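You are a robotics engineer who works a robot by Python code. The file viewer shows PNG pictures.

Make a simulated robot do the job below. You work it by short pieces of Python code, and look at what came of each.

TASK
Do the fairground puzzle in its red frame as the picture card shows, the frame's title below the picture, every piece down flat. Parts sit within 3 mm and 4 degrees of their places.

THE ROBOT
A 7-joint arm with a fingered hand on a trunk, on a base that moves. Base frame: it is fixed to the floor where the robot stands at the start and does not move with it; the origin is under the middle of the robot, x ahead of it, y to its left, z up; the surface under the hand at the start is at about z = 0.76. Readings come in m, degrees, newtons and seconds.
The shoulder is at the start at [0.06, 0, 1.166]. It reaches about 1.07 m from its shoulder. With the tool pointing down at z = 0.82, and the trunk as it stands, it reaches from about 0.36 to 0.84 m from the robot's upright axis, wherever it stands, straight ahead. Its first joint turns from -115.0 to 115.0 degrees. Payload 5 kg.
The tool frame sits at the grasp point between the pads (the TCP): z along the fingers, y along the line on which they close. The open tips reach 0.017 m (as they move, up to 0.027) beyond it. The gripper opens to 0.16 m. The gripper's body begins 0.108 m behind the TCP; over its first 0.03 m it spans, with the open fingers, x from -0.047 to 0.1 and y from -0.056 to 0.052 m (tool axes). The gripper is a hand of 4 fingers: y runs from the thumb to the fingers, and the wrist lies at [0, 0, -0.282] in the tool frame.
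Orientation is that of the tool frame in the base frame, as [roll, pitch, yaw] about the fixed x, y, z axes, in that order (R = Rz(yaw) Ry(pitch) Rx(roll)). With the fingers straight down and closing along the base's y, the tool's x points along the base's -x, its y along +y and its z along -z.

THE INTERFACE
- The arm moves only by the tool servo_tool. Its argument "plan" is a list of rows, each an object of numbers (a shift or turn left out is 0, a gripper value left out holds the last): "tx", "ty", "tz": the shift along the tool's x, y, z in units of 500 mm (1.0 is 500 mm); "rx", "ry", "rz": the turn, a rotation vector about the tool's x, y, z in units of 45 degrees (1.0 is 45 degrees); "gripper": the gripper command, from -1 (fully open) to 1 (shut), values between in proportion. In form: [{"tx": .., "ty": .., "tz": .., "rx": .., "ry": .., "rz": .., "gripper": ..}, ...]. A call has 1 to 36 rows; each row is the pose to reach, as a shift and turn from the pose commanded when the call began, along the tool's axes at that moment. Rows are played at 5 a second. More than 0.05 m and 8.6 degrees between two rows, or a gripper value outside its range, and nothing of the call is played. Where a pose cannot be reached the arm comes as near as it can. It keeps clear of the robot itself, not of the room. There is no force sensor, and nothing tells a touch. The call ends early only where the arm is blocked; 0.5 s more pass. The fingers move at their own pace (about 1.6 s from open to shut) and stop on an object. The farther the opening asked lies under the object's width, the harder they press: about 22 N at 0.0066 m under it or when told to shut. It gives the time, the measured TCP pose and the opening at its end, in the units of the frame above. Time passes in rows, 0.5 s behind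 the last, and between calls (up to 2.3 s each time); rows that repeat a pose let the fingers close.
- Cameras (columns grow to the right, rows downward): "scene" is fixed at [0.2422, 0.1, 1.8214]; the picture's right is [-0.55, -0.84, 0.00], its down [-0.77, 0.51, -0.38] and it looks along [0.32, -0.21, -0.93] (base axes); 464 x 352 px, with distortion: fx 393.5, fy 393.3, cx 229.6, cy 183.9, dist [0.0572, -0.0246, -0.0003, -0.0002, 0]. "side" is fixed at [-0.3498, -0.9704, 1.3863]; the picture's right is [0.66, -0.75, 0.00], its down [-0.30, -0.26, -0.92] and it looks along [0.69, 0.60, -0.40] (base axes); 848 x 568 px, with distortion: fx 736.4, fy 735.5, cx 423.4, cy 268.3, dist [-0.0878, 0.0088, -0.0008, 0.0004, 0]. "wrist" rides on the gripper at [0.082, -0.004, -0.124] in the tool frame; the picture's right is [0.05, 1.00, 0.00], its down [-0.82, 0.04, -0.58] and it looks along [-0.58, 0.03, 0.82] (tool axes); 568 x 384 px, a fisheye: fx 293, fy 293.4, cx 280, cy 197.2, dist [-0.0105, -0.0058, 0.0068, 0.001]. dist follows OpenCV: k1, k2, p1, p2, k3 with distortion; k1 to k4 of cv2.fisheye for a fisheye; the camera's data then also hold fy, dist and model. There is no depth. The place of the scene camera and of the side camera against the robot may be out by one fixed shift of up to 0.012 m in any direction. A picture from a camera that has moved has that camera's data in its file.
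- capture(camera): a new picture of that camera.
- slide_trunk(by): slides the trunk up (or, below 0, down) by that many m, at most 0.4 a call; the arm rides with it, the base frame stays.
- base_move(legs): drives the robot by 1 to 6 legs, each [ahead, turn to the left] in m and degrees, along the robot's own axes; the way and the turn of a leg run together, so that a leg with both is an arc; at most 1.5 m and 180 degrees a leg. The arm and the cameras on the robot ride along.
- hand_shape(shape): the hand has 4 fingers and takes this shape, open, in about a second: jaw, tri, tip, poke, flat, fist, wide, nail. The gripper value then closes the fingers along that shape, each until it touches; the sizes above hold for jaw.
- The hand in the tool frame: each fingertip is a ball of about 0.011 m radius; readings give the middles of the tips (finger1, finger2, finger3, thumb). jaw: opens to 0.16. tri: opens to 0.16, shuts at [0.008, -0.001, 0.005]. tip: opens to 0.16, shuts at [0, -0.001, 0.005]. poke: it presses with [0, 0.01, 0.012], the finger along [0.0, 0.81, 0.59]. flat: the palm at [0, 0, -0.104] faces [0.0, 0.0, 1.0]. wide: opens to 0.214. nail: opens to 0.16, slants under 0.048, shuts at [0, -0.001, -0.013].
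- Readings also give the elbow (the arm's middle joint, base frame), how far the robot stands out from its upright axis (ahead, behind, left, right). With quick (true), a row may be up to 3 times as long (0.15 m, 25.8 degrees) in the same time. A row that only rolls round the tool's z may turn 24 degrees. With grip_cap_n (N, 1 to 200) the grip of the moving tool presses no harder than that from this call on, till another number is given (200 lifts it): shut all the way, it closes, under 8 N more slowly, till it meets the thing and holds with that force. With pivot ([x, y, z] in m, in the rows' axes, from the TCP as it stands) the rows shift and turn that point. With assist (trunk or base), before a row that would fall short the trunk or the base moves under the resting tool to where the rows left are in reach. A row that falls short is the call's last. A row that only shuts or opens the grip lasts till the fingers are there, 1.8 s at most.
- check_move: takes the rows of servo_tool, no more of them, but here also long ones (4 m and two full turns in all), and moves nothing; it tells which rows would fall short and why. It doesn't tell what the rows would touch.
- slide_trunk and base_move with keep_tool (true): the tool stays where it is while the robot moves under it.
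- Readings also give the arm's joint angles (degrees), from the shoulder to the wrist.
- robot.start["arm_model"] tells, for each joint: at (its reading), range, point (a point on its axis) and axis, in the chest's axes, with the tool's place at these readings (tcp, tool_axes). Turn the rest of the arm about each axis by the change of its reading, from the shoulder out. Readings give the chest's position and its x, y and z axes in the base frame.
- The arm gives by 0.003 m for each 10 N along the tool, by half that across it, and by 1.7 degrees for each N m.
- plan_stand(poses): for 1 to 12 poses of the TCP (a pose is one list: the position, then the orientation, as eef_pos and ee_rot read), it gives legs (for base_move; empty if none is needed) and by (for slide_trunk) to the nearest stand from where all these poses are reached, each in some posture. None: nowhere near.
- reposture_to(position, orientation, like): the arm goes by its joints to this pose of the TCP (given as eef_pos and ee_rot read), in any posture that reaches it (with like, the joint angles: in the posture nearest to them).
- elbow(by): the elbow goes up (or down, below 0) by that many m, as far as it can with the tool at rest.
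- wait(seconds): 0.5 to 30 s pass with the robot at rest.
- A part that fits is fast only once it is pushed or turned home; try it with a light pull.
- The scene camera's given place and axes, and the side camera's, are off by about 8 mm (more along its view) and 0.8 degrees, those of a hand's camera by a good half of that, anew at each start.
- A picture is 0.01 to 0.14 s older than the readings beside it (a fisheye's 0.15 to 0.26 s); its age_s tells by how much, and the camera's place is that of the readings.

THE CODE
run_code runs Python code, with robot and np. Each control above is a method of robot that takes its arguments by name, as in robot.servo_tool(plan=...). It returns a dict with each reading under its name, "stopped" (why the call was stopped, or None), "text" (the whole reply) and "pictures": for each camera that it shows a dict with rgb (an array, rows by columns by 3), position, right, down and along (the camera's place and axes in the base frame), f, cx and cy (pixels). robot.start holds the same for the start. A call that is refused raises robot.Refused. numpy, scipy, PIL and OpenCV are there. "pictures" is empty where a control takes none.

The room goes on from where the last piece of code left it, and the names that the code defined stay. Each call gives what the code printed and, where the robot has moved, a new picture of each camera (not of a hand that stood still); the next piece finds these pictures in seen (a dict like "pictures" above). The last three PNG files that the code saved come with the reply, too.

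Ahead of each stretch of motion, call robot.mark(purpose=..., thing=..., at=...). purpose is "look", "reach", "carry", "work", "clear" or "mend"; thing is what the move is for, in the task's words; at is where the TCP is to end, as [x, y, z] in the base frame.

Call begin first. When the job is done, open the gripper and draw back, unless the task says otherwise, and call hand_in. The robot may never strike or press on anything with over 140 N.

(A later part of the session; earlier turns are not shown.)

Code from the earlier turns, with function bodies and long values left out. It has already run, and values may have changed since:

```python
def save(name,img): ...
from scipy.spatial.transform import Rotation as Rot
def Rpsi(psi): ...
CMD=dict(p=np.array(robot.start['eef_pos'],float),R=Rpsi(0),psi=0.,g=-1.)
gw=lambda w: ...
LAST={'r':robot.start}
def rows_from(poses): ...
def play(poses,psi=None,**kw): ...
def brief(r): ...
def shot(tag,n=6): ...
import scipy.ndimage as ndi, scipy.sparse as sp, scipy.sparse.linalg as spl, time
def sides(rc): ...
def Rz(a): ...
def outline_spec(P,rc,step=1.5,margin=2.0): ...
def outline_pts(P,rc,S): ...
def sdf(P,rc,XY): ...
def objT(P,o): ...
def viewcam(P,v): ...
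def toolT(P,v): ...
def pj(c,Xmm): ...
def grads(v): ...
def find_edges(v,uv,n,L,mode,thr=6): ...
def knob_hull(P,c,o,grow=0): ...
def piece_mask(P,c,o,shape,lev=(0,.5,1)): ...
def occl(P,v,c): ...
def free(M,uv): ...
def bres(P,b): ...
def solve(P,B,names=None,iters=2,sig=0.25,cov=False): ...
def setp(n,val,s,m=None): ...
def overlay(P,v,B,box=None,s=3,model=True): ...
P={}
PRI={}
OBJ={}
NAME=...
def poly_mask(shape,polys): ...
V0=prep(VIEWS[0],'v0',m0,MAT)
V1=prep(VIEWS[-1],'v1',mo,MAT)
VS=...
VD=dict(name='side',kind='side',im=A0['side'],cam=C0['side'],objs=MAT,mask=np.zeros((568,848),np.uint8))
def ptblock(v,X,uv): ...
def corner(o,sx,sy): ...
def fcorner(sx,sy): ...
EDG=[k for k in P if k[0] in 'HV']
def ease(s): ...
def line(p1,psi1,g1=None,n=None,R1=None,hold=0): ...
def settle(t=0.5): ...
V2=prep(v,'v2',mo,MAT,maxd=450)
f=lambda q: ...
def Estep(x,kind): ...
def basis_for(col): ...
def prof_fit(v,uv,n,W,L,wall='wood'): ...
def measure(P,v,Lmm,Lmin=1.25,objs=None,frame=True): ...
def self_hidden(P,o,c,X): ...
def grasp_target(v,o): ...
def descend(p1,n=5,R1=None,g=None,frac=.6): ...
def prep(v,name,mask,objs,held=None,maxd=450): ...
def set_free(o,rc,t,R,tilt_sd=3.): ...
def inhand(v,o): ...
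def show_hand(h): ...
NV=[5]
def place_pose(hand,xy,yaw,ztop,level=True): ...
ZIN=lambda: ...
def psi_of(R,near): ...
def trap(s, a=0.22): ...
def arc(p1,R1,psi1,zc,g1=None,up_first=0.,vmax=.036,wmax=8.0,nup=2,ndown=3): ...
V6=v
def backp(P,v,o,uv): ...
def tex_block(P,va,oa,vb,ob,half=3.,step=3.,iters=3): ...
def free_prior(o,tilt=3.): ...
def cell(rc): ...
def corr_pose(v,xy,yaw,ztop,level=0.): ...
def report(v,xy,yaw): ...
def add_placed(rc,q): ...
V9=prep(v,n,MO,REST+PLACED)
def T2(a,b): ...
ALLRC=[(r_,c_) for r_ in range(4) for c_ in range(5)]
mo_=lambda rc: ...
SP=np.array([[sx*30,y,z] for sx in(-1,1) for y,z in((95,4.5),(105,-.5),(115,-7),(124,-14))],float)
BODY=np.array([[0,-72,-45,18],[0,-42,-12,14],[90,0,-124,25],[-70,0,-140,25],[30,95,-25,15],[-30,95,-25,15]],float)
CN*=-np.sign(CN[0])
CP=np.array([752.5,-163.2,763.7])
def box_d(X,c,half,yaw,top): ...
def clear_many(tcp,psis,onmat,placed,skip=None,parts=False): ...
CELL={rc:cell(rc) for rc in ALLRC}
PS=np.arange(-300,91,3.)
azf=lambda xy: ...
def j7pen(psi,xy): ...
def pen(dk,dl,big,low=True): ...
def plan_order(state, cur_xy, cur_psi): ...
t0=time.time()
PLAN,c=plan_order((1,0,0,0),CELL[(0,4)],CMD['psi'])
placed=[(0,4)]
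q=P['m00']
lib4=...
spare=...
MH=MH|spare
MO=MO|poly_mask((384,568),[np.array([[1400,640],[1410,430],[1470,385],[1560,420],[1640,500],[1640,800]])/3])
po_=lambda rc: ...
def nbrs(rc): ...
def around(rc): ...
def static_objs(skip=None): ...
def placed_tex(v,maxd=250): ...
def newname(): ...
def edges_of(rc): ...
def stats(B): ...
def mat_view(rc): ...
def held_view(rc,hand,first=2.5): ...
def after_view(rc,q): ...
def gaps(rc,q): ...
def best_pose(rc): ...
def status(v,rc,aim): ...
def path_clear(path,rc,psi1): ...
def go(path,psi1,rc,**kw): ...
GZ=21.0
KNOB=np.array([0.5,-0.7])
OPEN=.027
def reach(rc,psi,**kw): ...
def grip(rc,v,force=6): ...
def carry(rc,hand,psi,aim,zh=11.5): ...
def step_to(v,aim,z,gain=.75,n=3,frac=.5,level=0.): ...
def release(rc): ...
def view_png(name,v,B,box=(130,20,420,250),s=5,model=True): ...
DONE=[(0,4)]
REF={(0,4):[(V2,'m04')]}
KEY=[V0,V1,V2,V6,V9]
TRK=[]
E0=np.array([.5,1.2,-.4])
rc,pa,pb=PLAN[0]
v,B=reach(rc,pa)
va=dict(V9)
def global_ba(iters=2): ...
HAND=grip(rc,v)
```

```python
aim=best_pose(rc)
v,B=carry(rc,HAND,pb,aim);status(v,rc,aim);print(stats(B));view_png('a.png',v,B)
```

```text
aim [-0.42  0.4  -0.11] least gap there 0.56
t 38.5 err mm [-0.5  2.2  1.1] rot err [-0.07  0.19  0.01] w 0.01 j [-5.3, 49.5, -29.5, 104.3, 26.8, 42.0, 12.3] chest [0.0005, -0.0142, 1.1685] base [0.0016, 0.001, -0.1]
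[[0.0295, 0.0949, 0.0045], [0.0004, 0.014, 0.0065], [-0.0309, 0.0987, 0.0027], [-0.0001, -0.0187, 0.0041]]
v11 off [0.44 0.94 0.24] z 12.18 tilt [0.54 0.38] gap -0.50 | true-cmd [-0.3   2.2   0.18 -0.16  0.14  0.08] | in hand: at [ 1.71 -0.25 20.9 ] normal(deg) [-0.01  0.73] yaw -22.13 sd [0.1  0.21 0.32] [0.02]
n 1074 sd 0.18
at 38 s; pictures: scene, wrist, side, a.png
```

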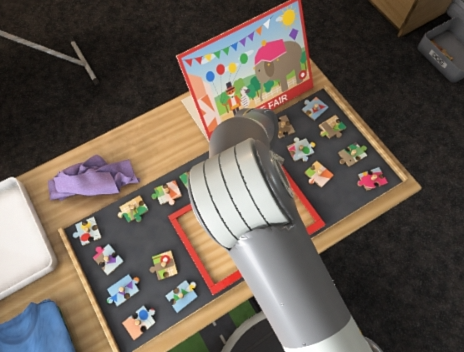

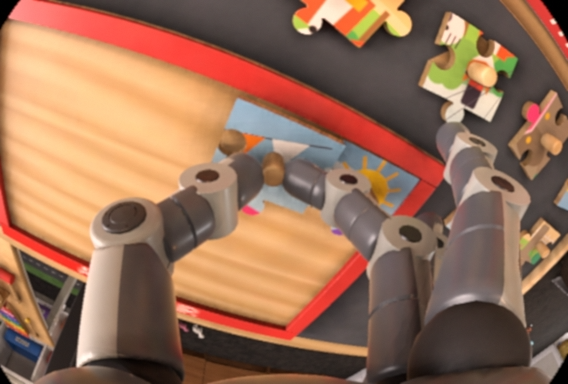

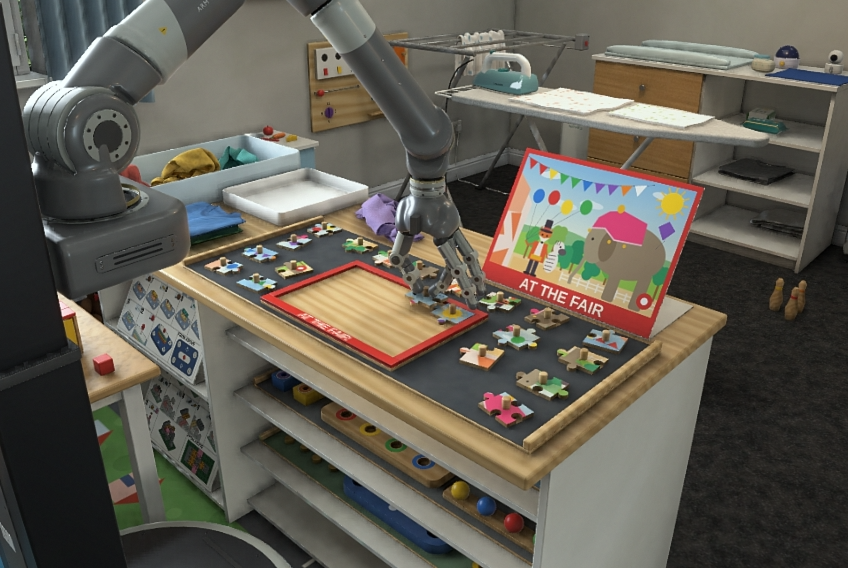

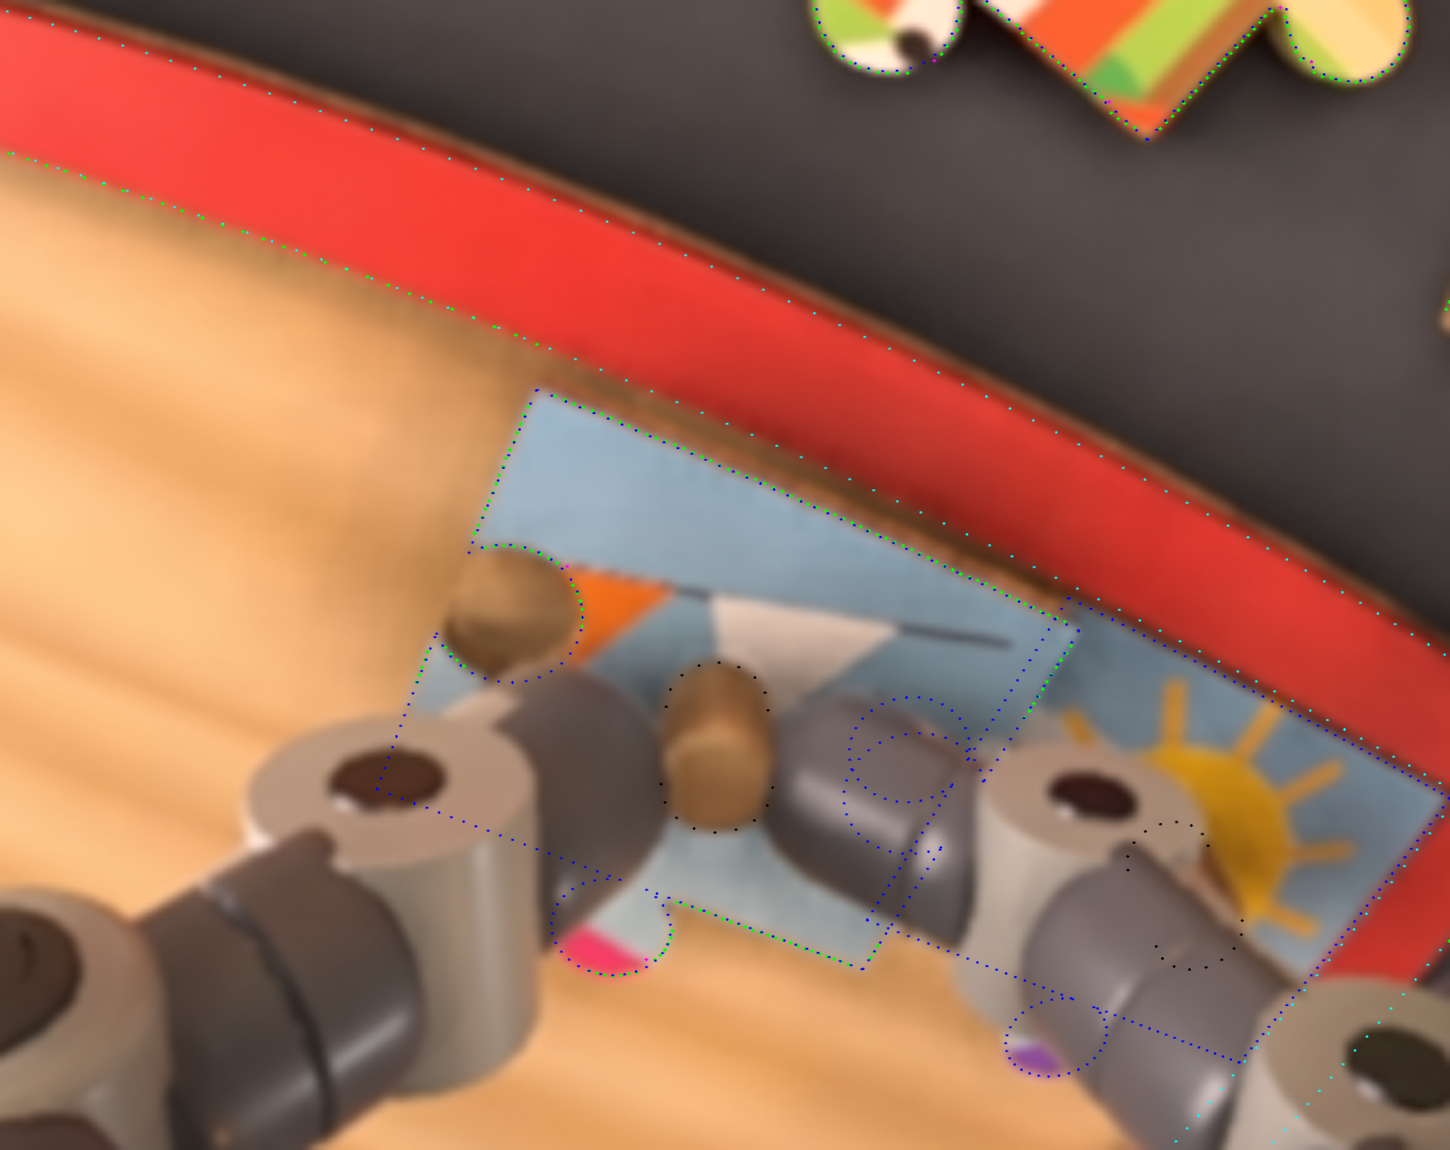

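```python
r=step_to(v,aim,8.4,gain=.7);brief(r)
v,B=held_view(rc,inhand(v,v['held']),first=1.5);status(v,rc,aim)
```

```text
t 39.8 err mm [1.  1.4 0.1] rot err [-0.07  0.19  0.17] w 0.01 j [-5.0, 49.9, -29.2, 104.1, 27.1, 41.6, 12.1] chest [0.0005, -0.0143, 1.1685] base [0.0016, 0.001, -0.1]
v12 off [0.55 0.03 0.2 ] z 8.25 tilt [0.58 0.45] gap -0.03 | true-cmd [ 0.11  1.95 -0.01 -0.17  0.14  0.25] | in hand: at [ 1.72 -0.25 20.85] normal(deg) [0.04 0.81] yaw -22.16 sd [0.09 0.2  0.31] [0.02]
at 40 s; pictures: scene, wrist, side
```

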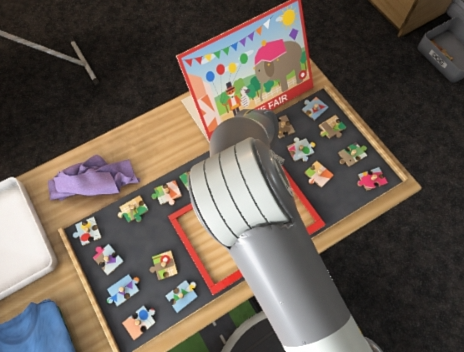

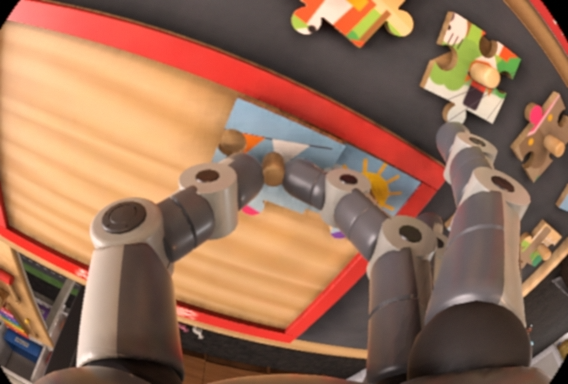

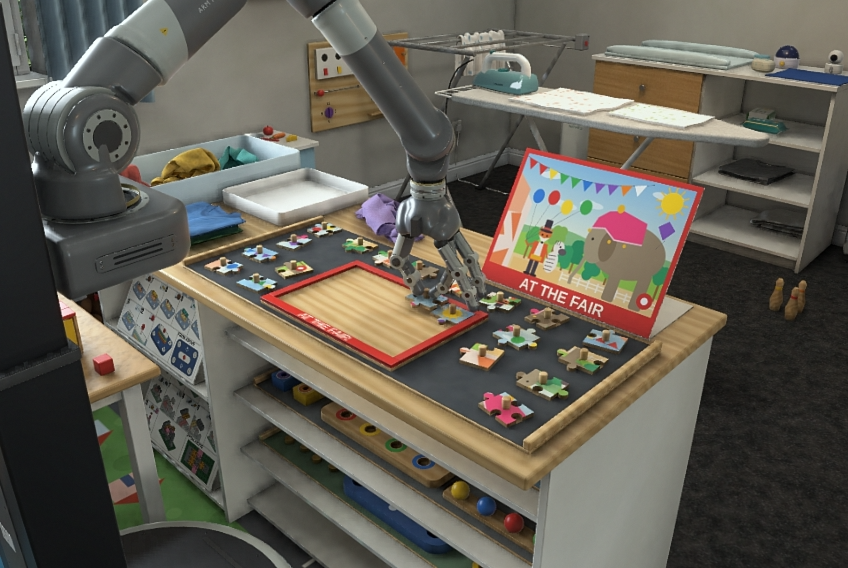

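```python
r=step_to(v,aim+[-.1,0,0],3.5,gain=1.,n=4,frac=.25);brief(r)
v,B=held_view(rc,inhand(v,v['held']),first=2);status(v,rc,aim);view_png('a.png',v,B)
```

```text
t 41.3 err mm [1.1 1.1 0.3] rot err [-0.09 -0.03 -0.22] w 0.01 j [-4.7, 50.5, -28.9, 104.0, 27.8, 41.2, 12.3] chest [0.0005, -0.0142, 1.1685] base [0.0016, 0.001, -0.1]
v13 off [ 0.38 -0.12 -0.39] z 3.05 tilt [0.88 0.29] gap 0.38 | true-cmd [ 0.49  1.78 -0.64 -0.1   0.12 -0.05] | in hand: at [ 1.82 -0.24 20.68] normal(deg) [-0.17  0.98] yaw -22.25 sd [0.14 0.32 0.51] [0.02]
at 41 s; pictures: scene, wrist, side, a.png
```

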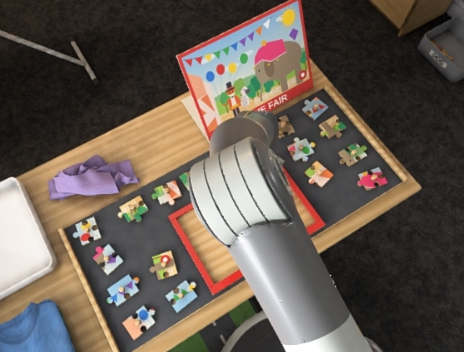

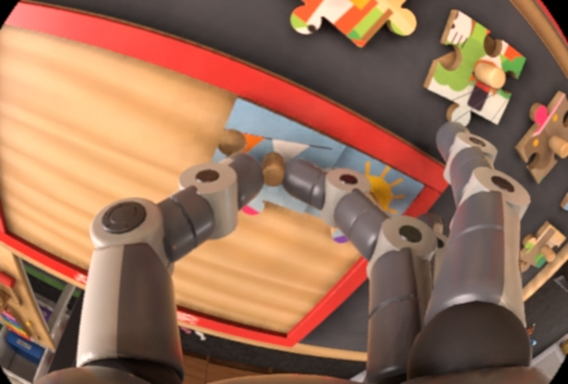

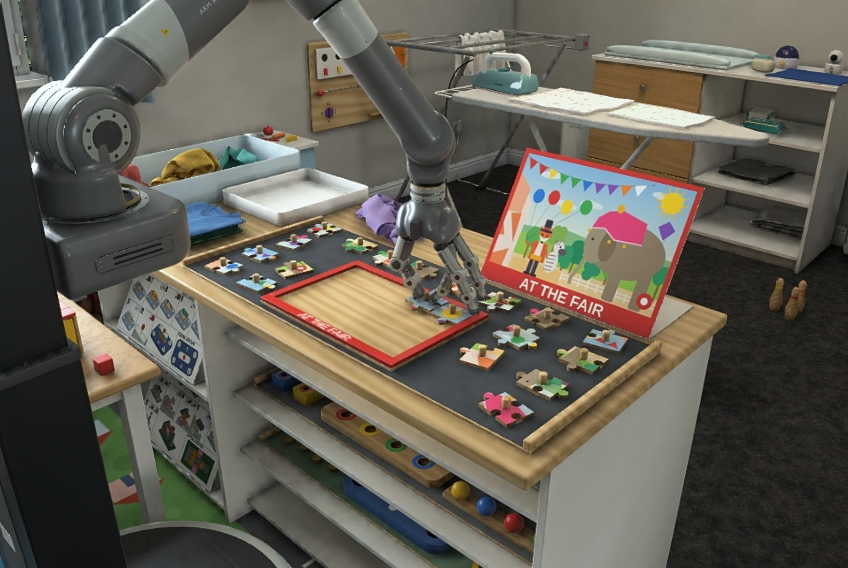

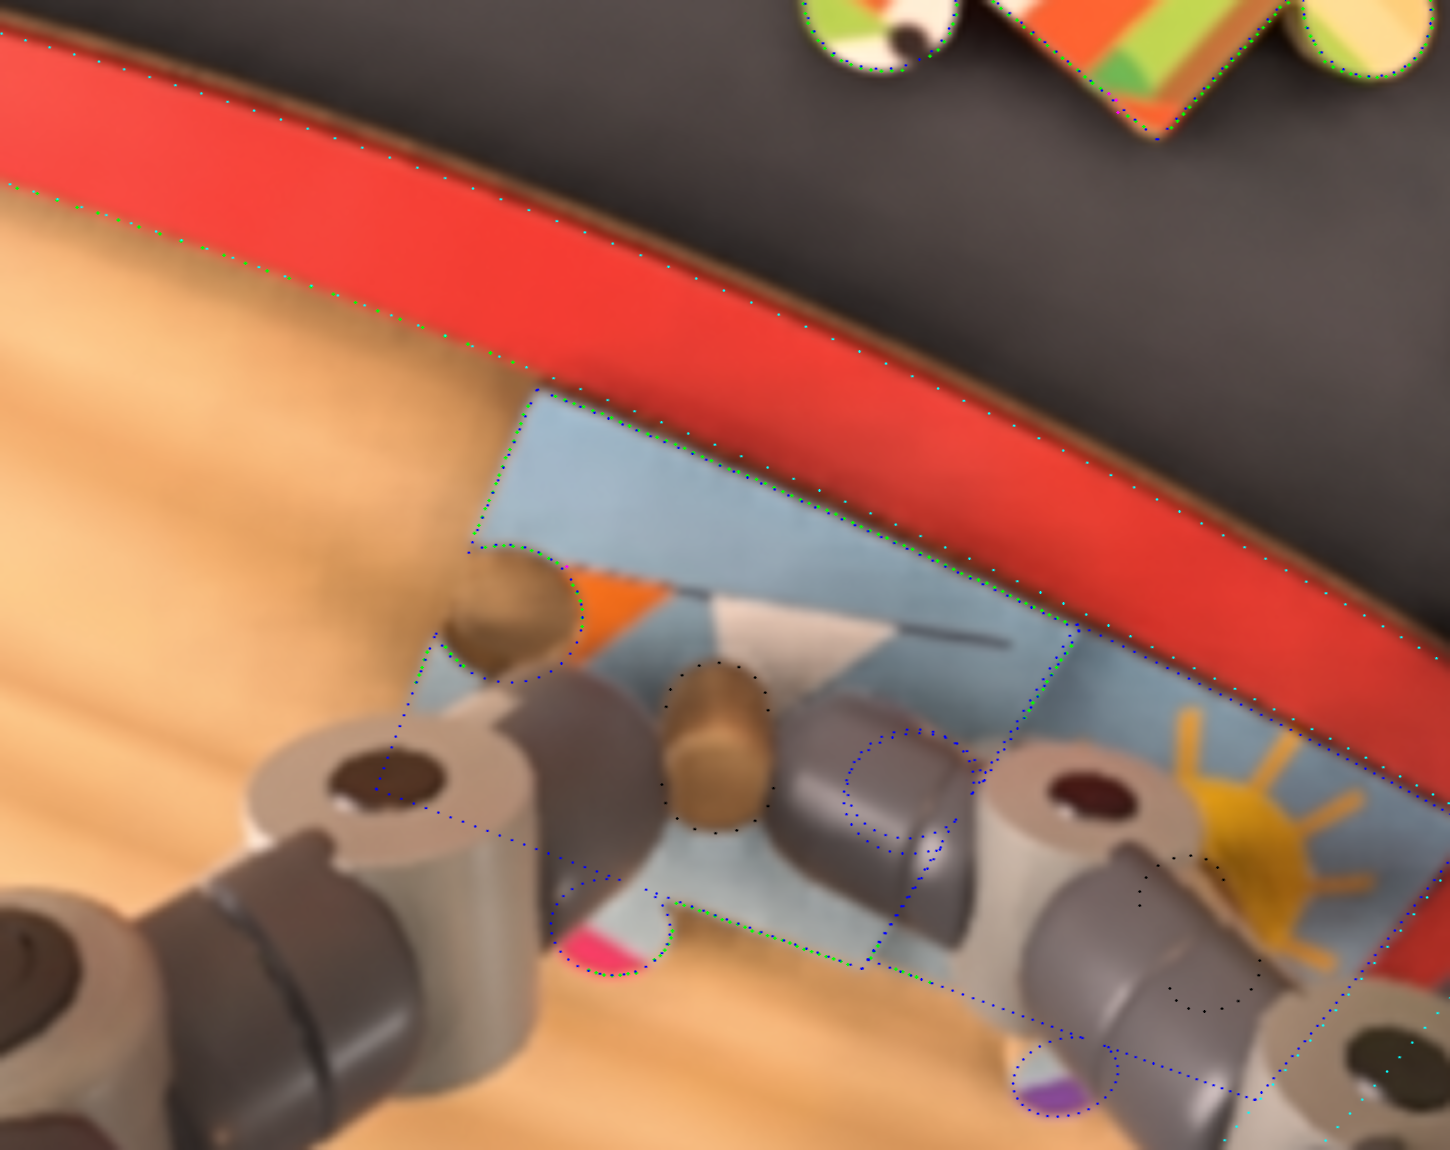

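```python
def set_down(v,aim,z=-0.1,gain=.7):
    q=P[v['held']];a=q[[0,1,3]]+gain*(aim-q[[0,1,3]]);p1,R1=corr_pose(v,a[:2],a[2],ZIN()+z)
    r=play(descend(p1,2,R1,frac=.5),psi=psi_of(R1,CMD['psi']));assert not r['stopped'];return np.r_[a[:2],0,a[2]]
ideal=lambda rc:np.r_[CELL[rc],P['fr'][2]]
q=set_down(v,(aim+ideal(rc))/2);print(q[[0,1,3]]-ideal(rc));release(rc)
v,B=after_view(rc,q);view_png('a.png',v,B)
```

```text
[-0.16  0.22 -0.19]
v14 n 1194 sd 0.19 laid: off [0.57 0.55] yaw -0.02 | free fit dz,tilts [-0.26  0.45 -0.05] +- [0.22 0.28 0.19] | neighbours moved {'p04': [0.16, 0.09, -0.27]}
at 45 s; pictures: scene, wrist, side, a.png
```

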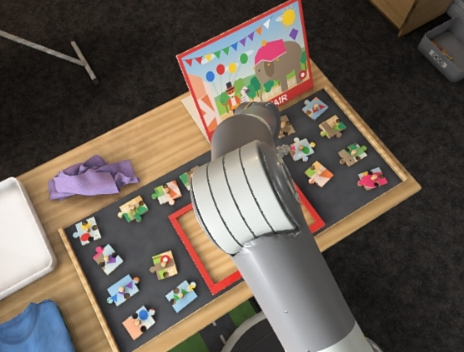

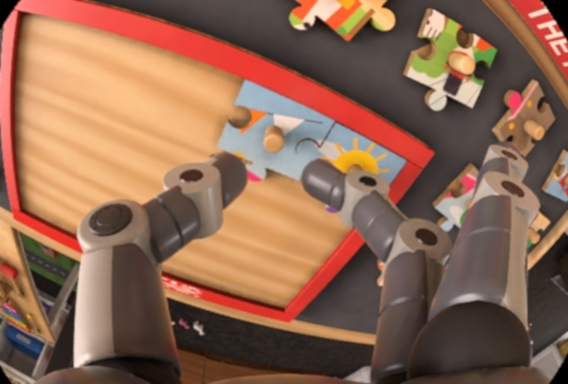

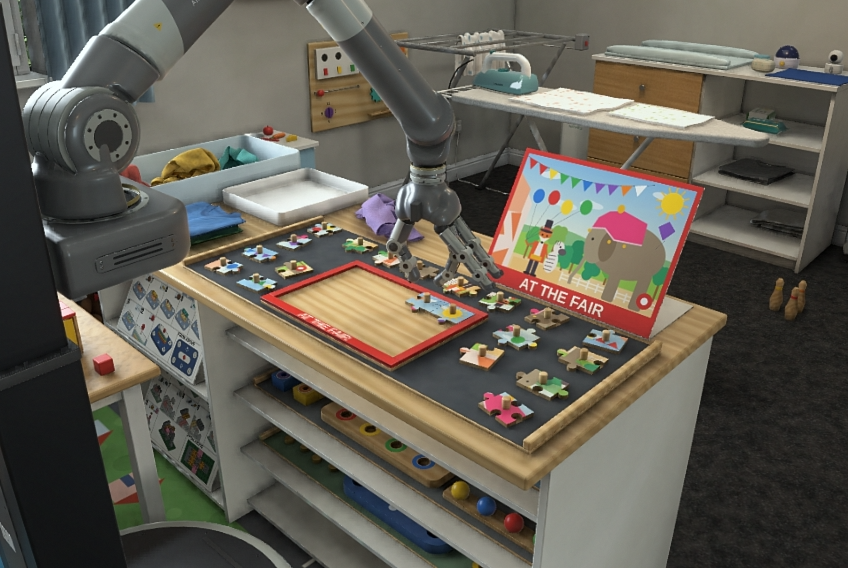

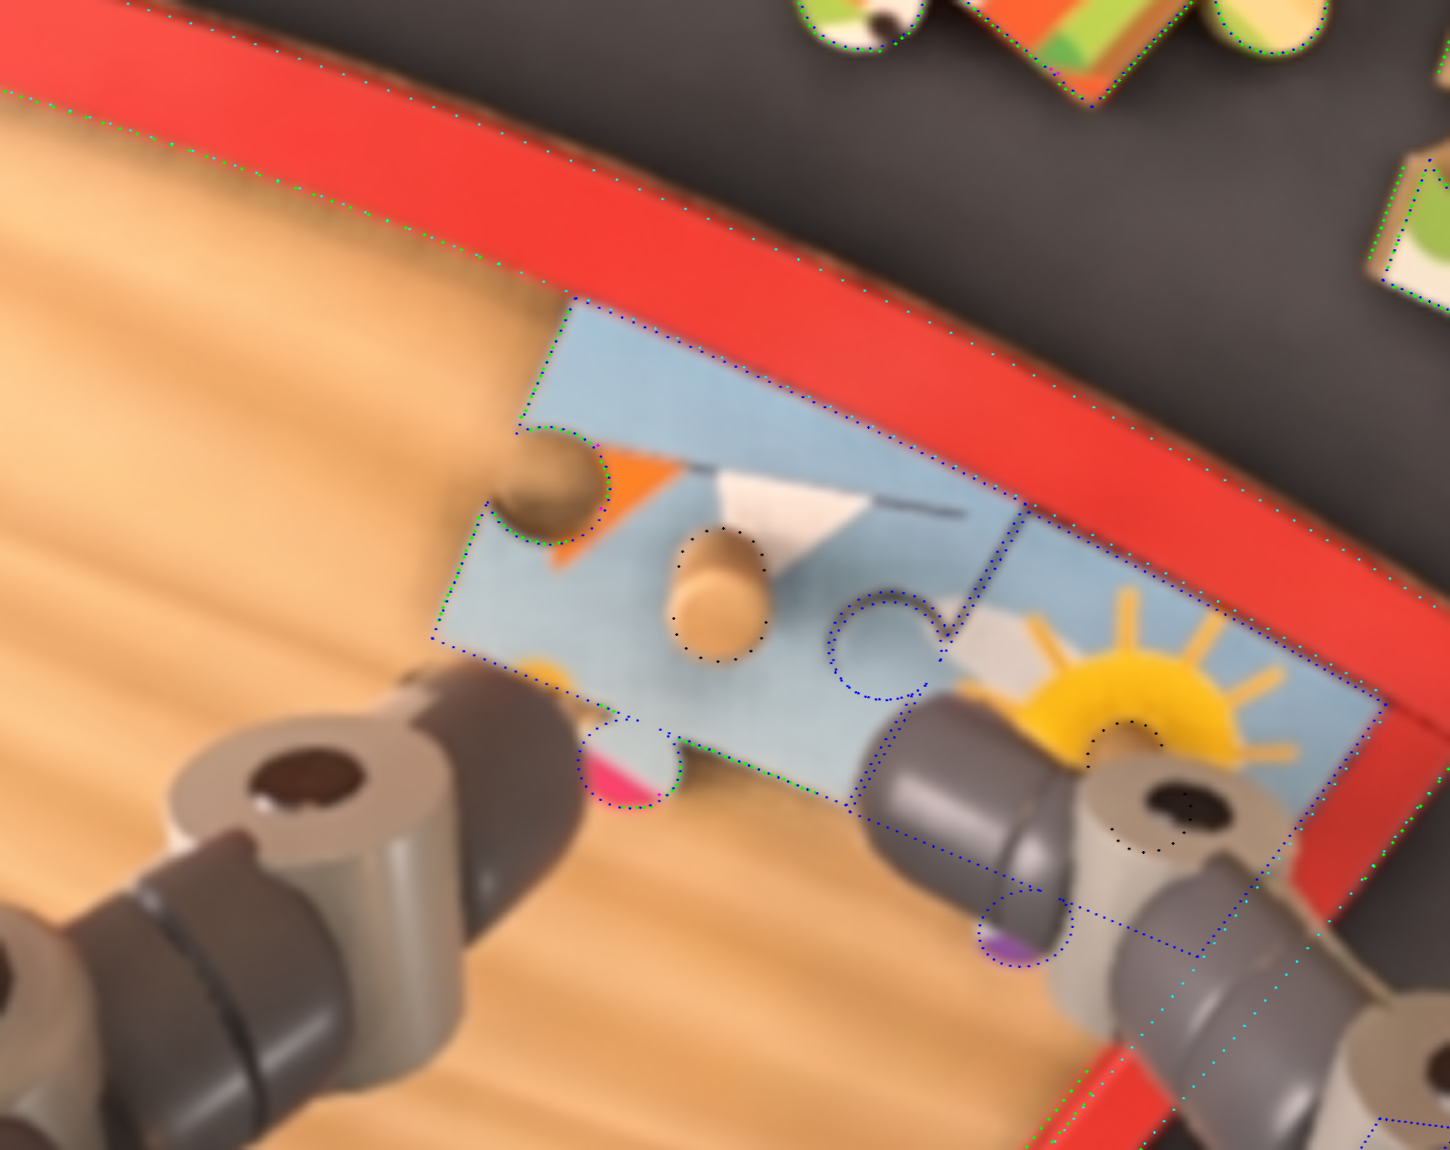

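```python
KNOB=np.array([0.3,-0.5])
def radial(): 
    u=CMD['p'][:2]-[.06,0];return np.r_[u/np.linalg.norm(u),0]
def fetch(k,**kw):
    global rc,pa,pb,HAND,aim,v,B
    rc,pa,pb=PLAN[k];print('==',rc,NAME[rc])
    v,B=reach(rc,pa,**kw);view_png('b.png',v,B,(0,0,568,300),3)
    r0=np.concatenate([bres(P,b) for b in B if b.get('o')==mo_(rc)]);assert len(r0)>50 and np.median(np.abs(r0))<.25,(len(r0),np.median(np.abs(r0)))
    HAND=grip(rc,v);ft=np.array(LAST['r']['fingertips']);assert .029<ft[1,1]-ft[3,1]<.037,ft
    aim=best_pose(rc);v,B=carry(rc,HAND,pb,aim,zh=11.);status(v,rc,aim);view_png('a.png',v,B)
fetch(1)
```

```text
== (0, 2) purple flags
t 49.5 err mm [0.7 2.  0.5] rot err [ 0.33 -0.14 -0.2 ] w 0.0273 j [-52.8, 47.9, -28.4, 106.0, 25.8, 41.2, 48.3] chest [0.0005, -0.014, 1.1689] base [0.0016, 0.001, -0.1]
v15 n 988 sd 0.15 view corr [-0.39 -0.69 -0.57] piece [517.11 252.54   2.76] moved by [0.05 0.15 0.15]
to grip [ -0.37  -1.23 -27.98]
t 52.9 err mm [ 0.1  2.6 -0. ] rot err [ 0.33 -0.14 -0.2 ] w 0.0119 j [-51.2, 50.9, -26.3, 105.5, 28.5, 38.1, 47.6] chest [0.0005, -0.014, 1.1689] base [0.0016, 0.001, -0.1]
[[0.0299, 0.1047, 0.0002], [0.0005, 0.0149, 0.0062], [-0.0296, 0.1026, -0.0003], [0.0001, -0.0178, 0.0037]]
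aim [0.1  0.43 0.31] least gap there 0.45
t 57.5 err mm [0.7 1.3 0.1] rot err [-0.09 -0.05  0.01] w 0.011 j [-10.4, 47.9, -26.9, 106.8, 25.6, 39.1, 12.4] chest [0.0005, -0.0142, 1.1683] base [0.0016, 0.001, -0.1]
[[0.0301, 0.0996, 0.0023], [0.0005, 0.0149, 0.0062], [-0.0291, 0.0949, 0.0046], [0.0001, -0.0178, 0.0037]]
v16 off [1.46 0.9  0.59] z 11.13 tilt [0.55 0.54] gap -1.17 | true-cmd [ 0.76  1.77 -0.49 -0.02 -0.09 -0.02] | in hand: at [ 1.49 -0.24 20.78] normal(deg) [0.29 0.79] yaw -29.56 sd [0.1  0.22 0.33] [0.02]
at 58 s; pictures: scene, wrist, side, b.png, a.png
```

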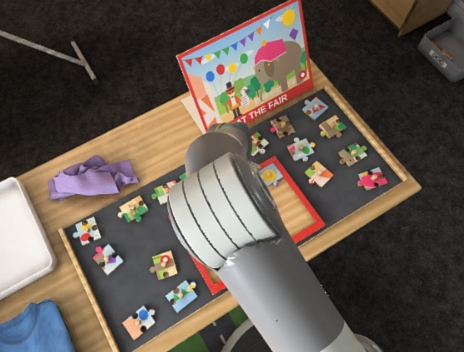

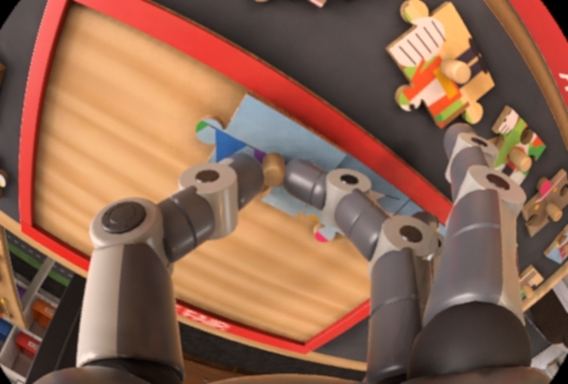

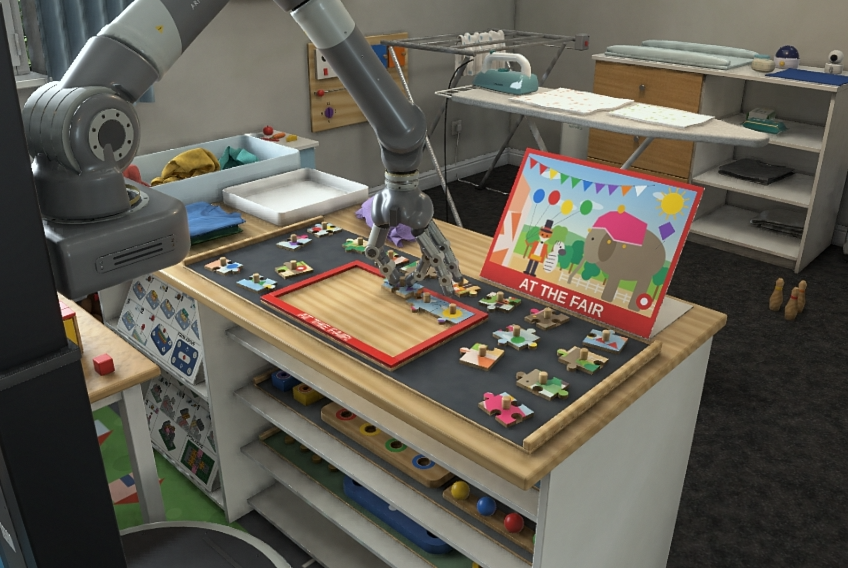

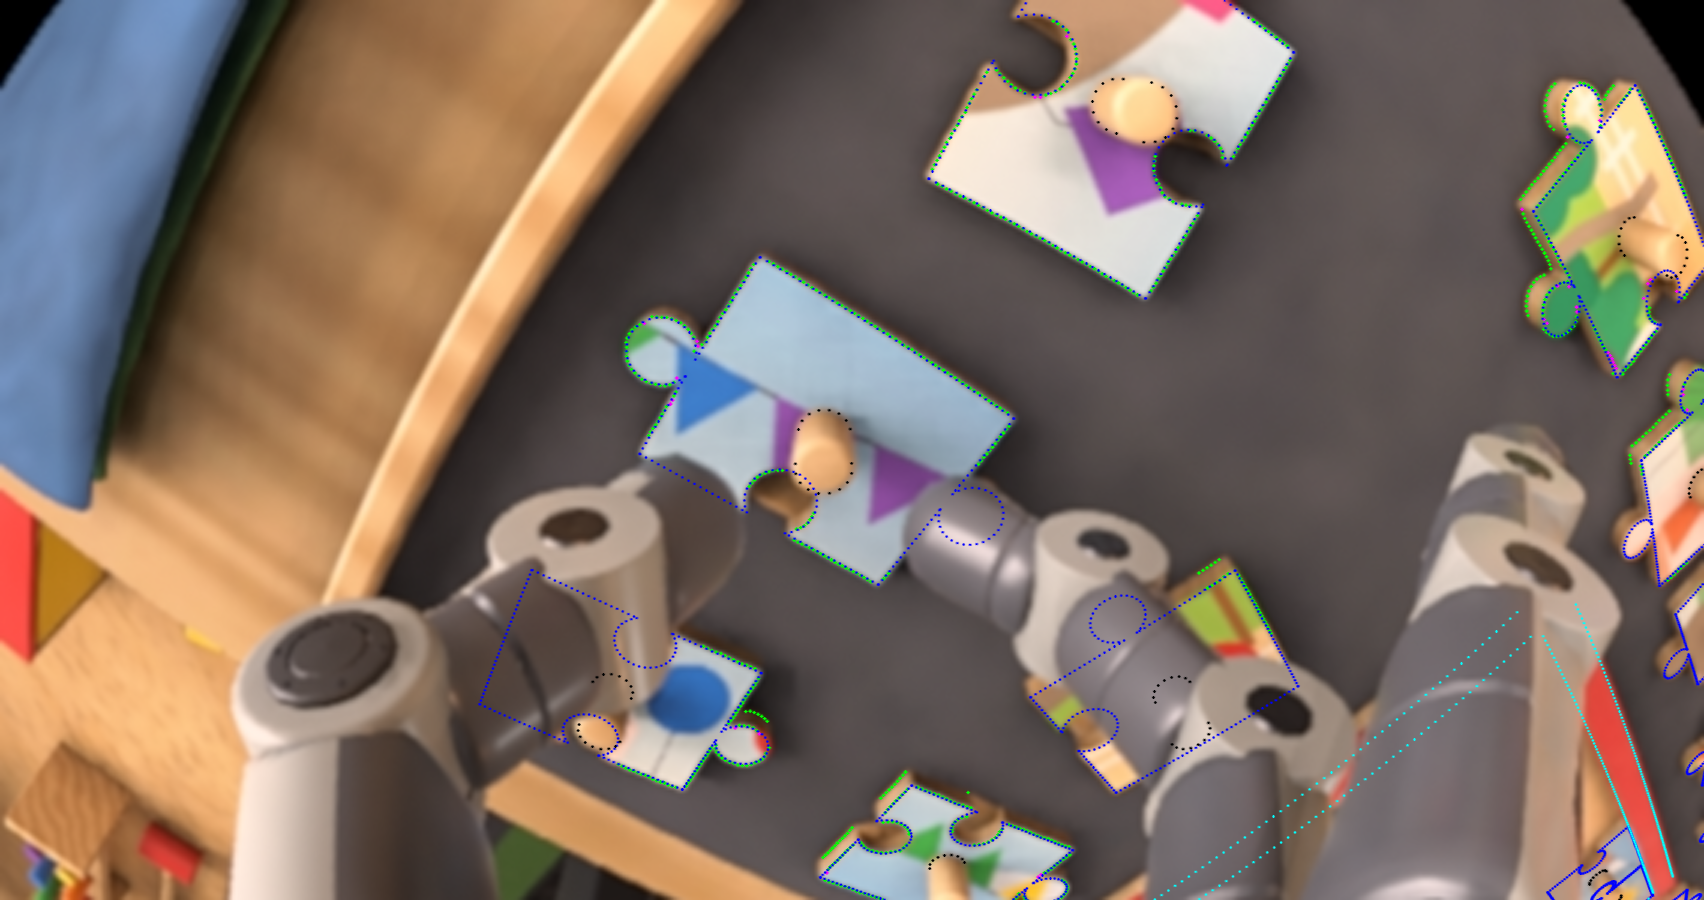

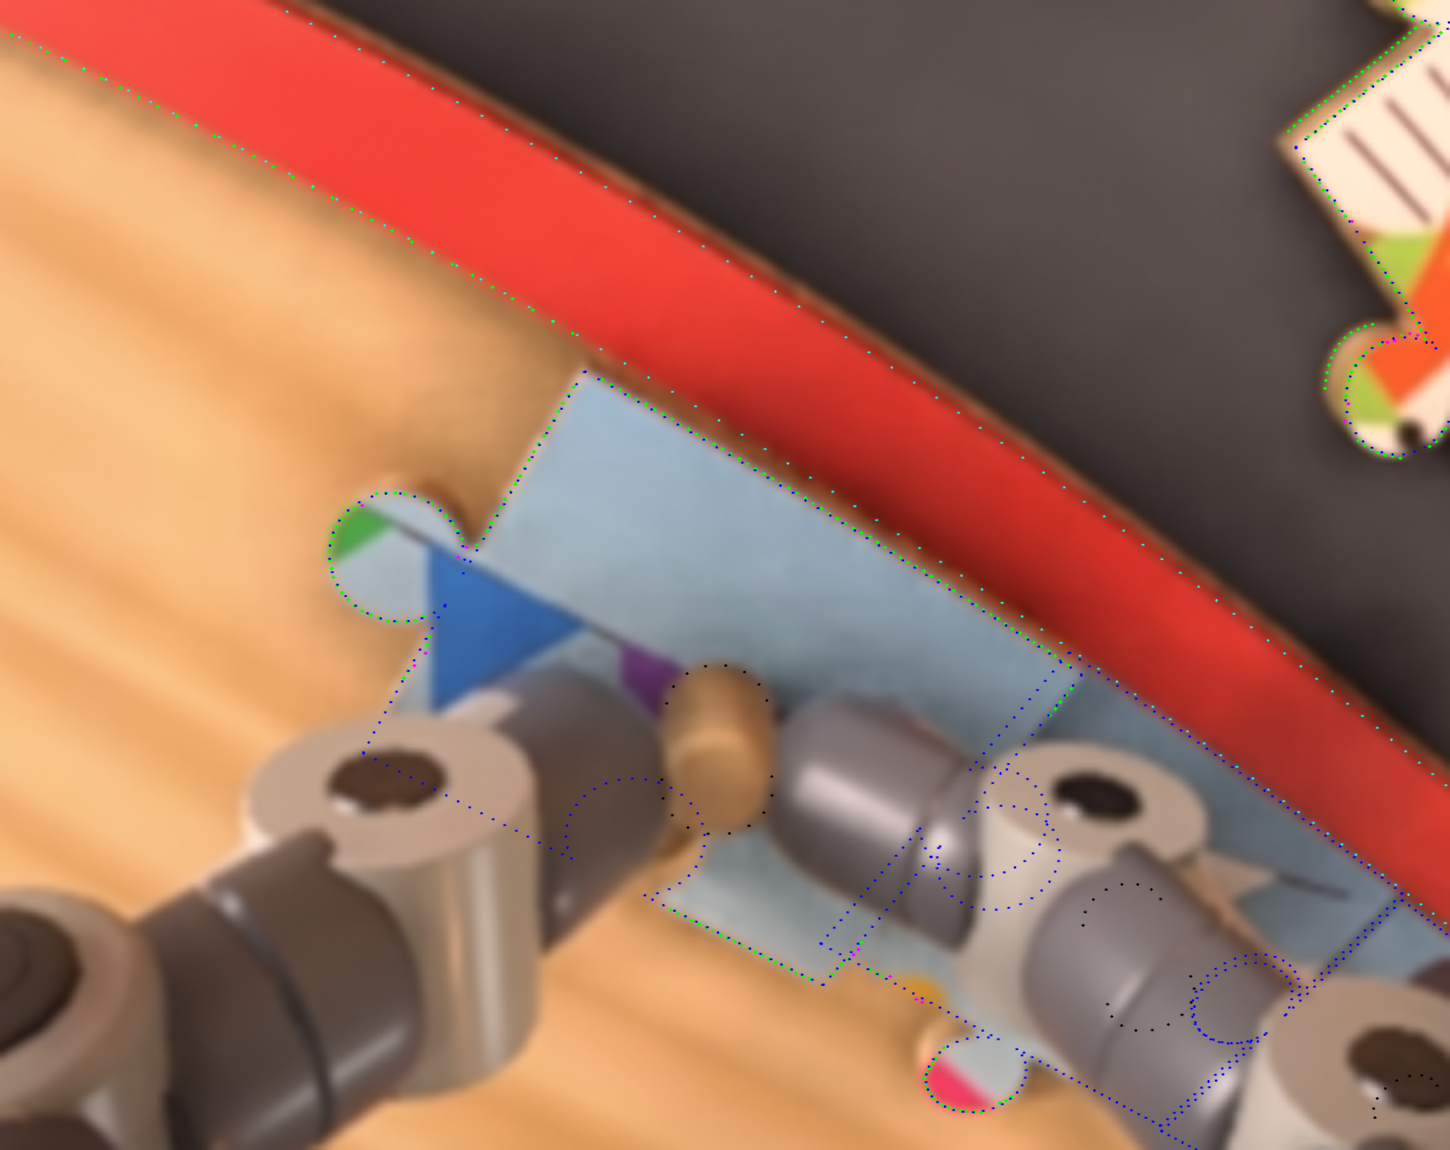

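```python
HPRED=np.array([1.4,-.25,20.8])
def grip(rc,v,force=6):
    t,R=toolT(P,v);k,Q=objT(P,mo_(rc));d=k-(t+R@np.r_[KNOB,GZ]);e=t-v['cmd']['p']*1e3
    p1=CMD['p']+(d+.4*(e-E0))*1e-3;print('to grip',d)
    r=play(descend(p1,5)+[(p1,CMD['R'],gw(.018)),(p1,CMD['R'],1.),(p1,CMD['R'],1.),(p1,CMD['R'],1.)],grip_cap_n=force);print(r['width'],r['fingertips'][1],r['fingertips'][3])
    return HPRED.copy(),R.T@Q
FF=.25
def hand_change(h0,h1):
    return np.linalg.norm(h1[0]-h0[0]),np.degrees(np.arccos(np.clip(h0[1][:,2]@h1[1][:,2],-1,1)))
def insert():
    global v,B
    for it in range(4):
        q=P[v['held']];off=q[[0,1,3]]-aim;z=q[2]-ZIN();tl=np.radians(np.hypot(q[4],q[5]))*42;size=np.sqrt(off[0]**2+off[1]**2+(.6*off[2])**2);h0=inhand(v,v['held'])
        if size<(.45 if z>9.6 else .7):
            step_to(v,aim-FF*radial(),3.5,gain=.9,n=4,frac=.25);v,B=held_view(rc,h0,first=2);status(v,rc,aim)
            ch=hand_change(h0,inhand(v,v['held']));ok=P[v['held']][2]-ZIN()<4.8 and ch[1]<1.8;print('  in' if ok else '  NOT IN',ch);return ok
        lev=1. if tl>1.1 else 0.
        step_to(v,aim-FF*radial(),7.8+(.3 if lev else tl),gain=.85,level=lev);v,B=held_view(rc,h0,first=1.5);status(v,rc,aim)
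    return False
def finish():
    global v,B
    q=set_down(v,.4*aim+.6*ideal(rc)-.3*radial());print('  set at',q[[0,1,3]]-ideal(rc));release(rc)
    v,B=after_view(rc,q);view_png('c.png',v,B)
ok=insert();view_png('a.png',v,B)
if ok: finish()
```

```text
v17 off [-0.58  0.68  0.09] z 8.93 tilt [0.62 0.38] gap -0.32 | true-cmd [ 0.16  2.24  0.09  0.06 -0.09 -0.04] | in hand: at [ 1.49 -0.24 20.79] normal(deg) [0.16 0.71] yaw -29.54 sd [0.1  0.22 0.32] [0.02]
v18 off [-0.43 -0.4   0.11] z 7.69 tilt [0.59 0.51] gap -0.03 | true-cmd [ 0.04  1.68 -0.55  0.06 -0.1   0.06] | in hand: at [ 1.48 -0.25 20.79] normal(deg) [0.28 0.75] yaw -29.55 sd [0.1  0.22 0.3 ] [0.02]
v19 off [-0.28  0.1   0.13] z 3.78 tilt [0.72 0.63] gap 0.24 | true-cmd [-0.14  1.77 -0.5   0.06 -0.1   0.16] | in hand: at [ 1.62 -0.18 20.56] normal(deg) [0.33 0.92] yaw -29.53 sd [0.17 0.37 0.54] [0.02]
  in (np.float64(0.2784700907340855), np.float64(0.17821202184148727))
  set at [-0.23  0.33  0.22]
v20 n 1171 sd 0.23 laid: off [-0.38  0.16] yaw -0.04 | free fit dz,tilts [ 0.01  0.07 -0.16] +- [0.22 0.27 0.28] | neighbours moved {'p03': [-0.12, 0.21, 0.15]}
at 65 s; pictures: scene, wrist, side, a.png, c.png
```

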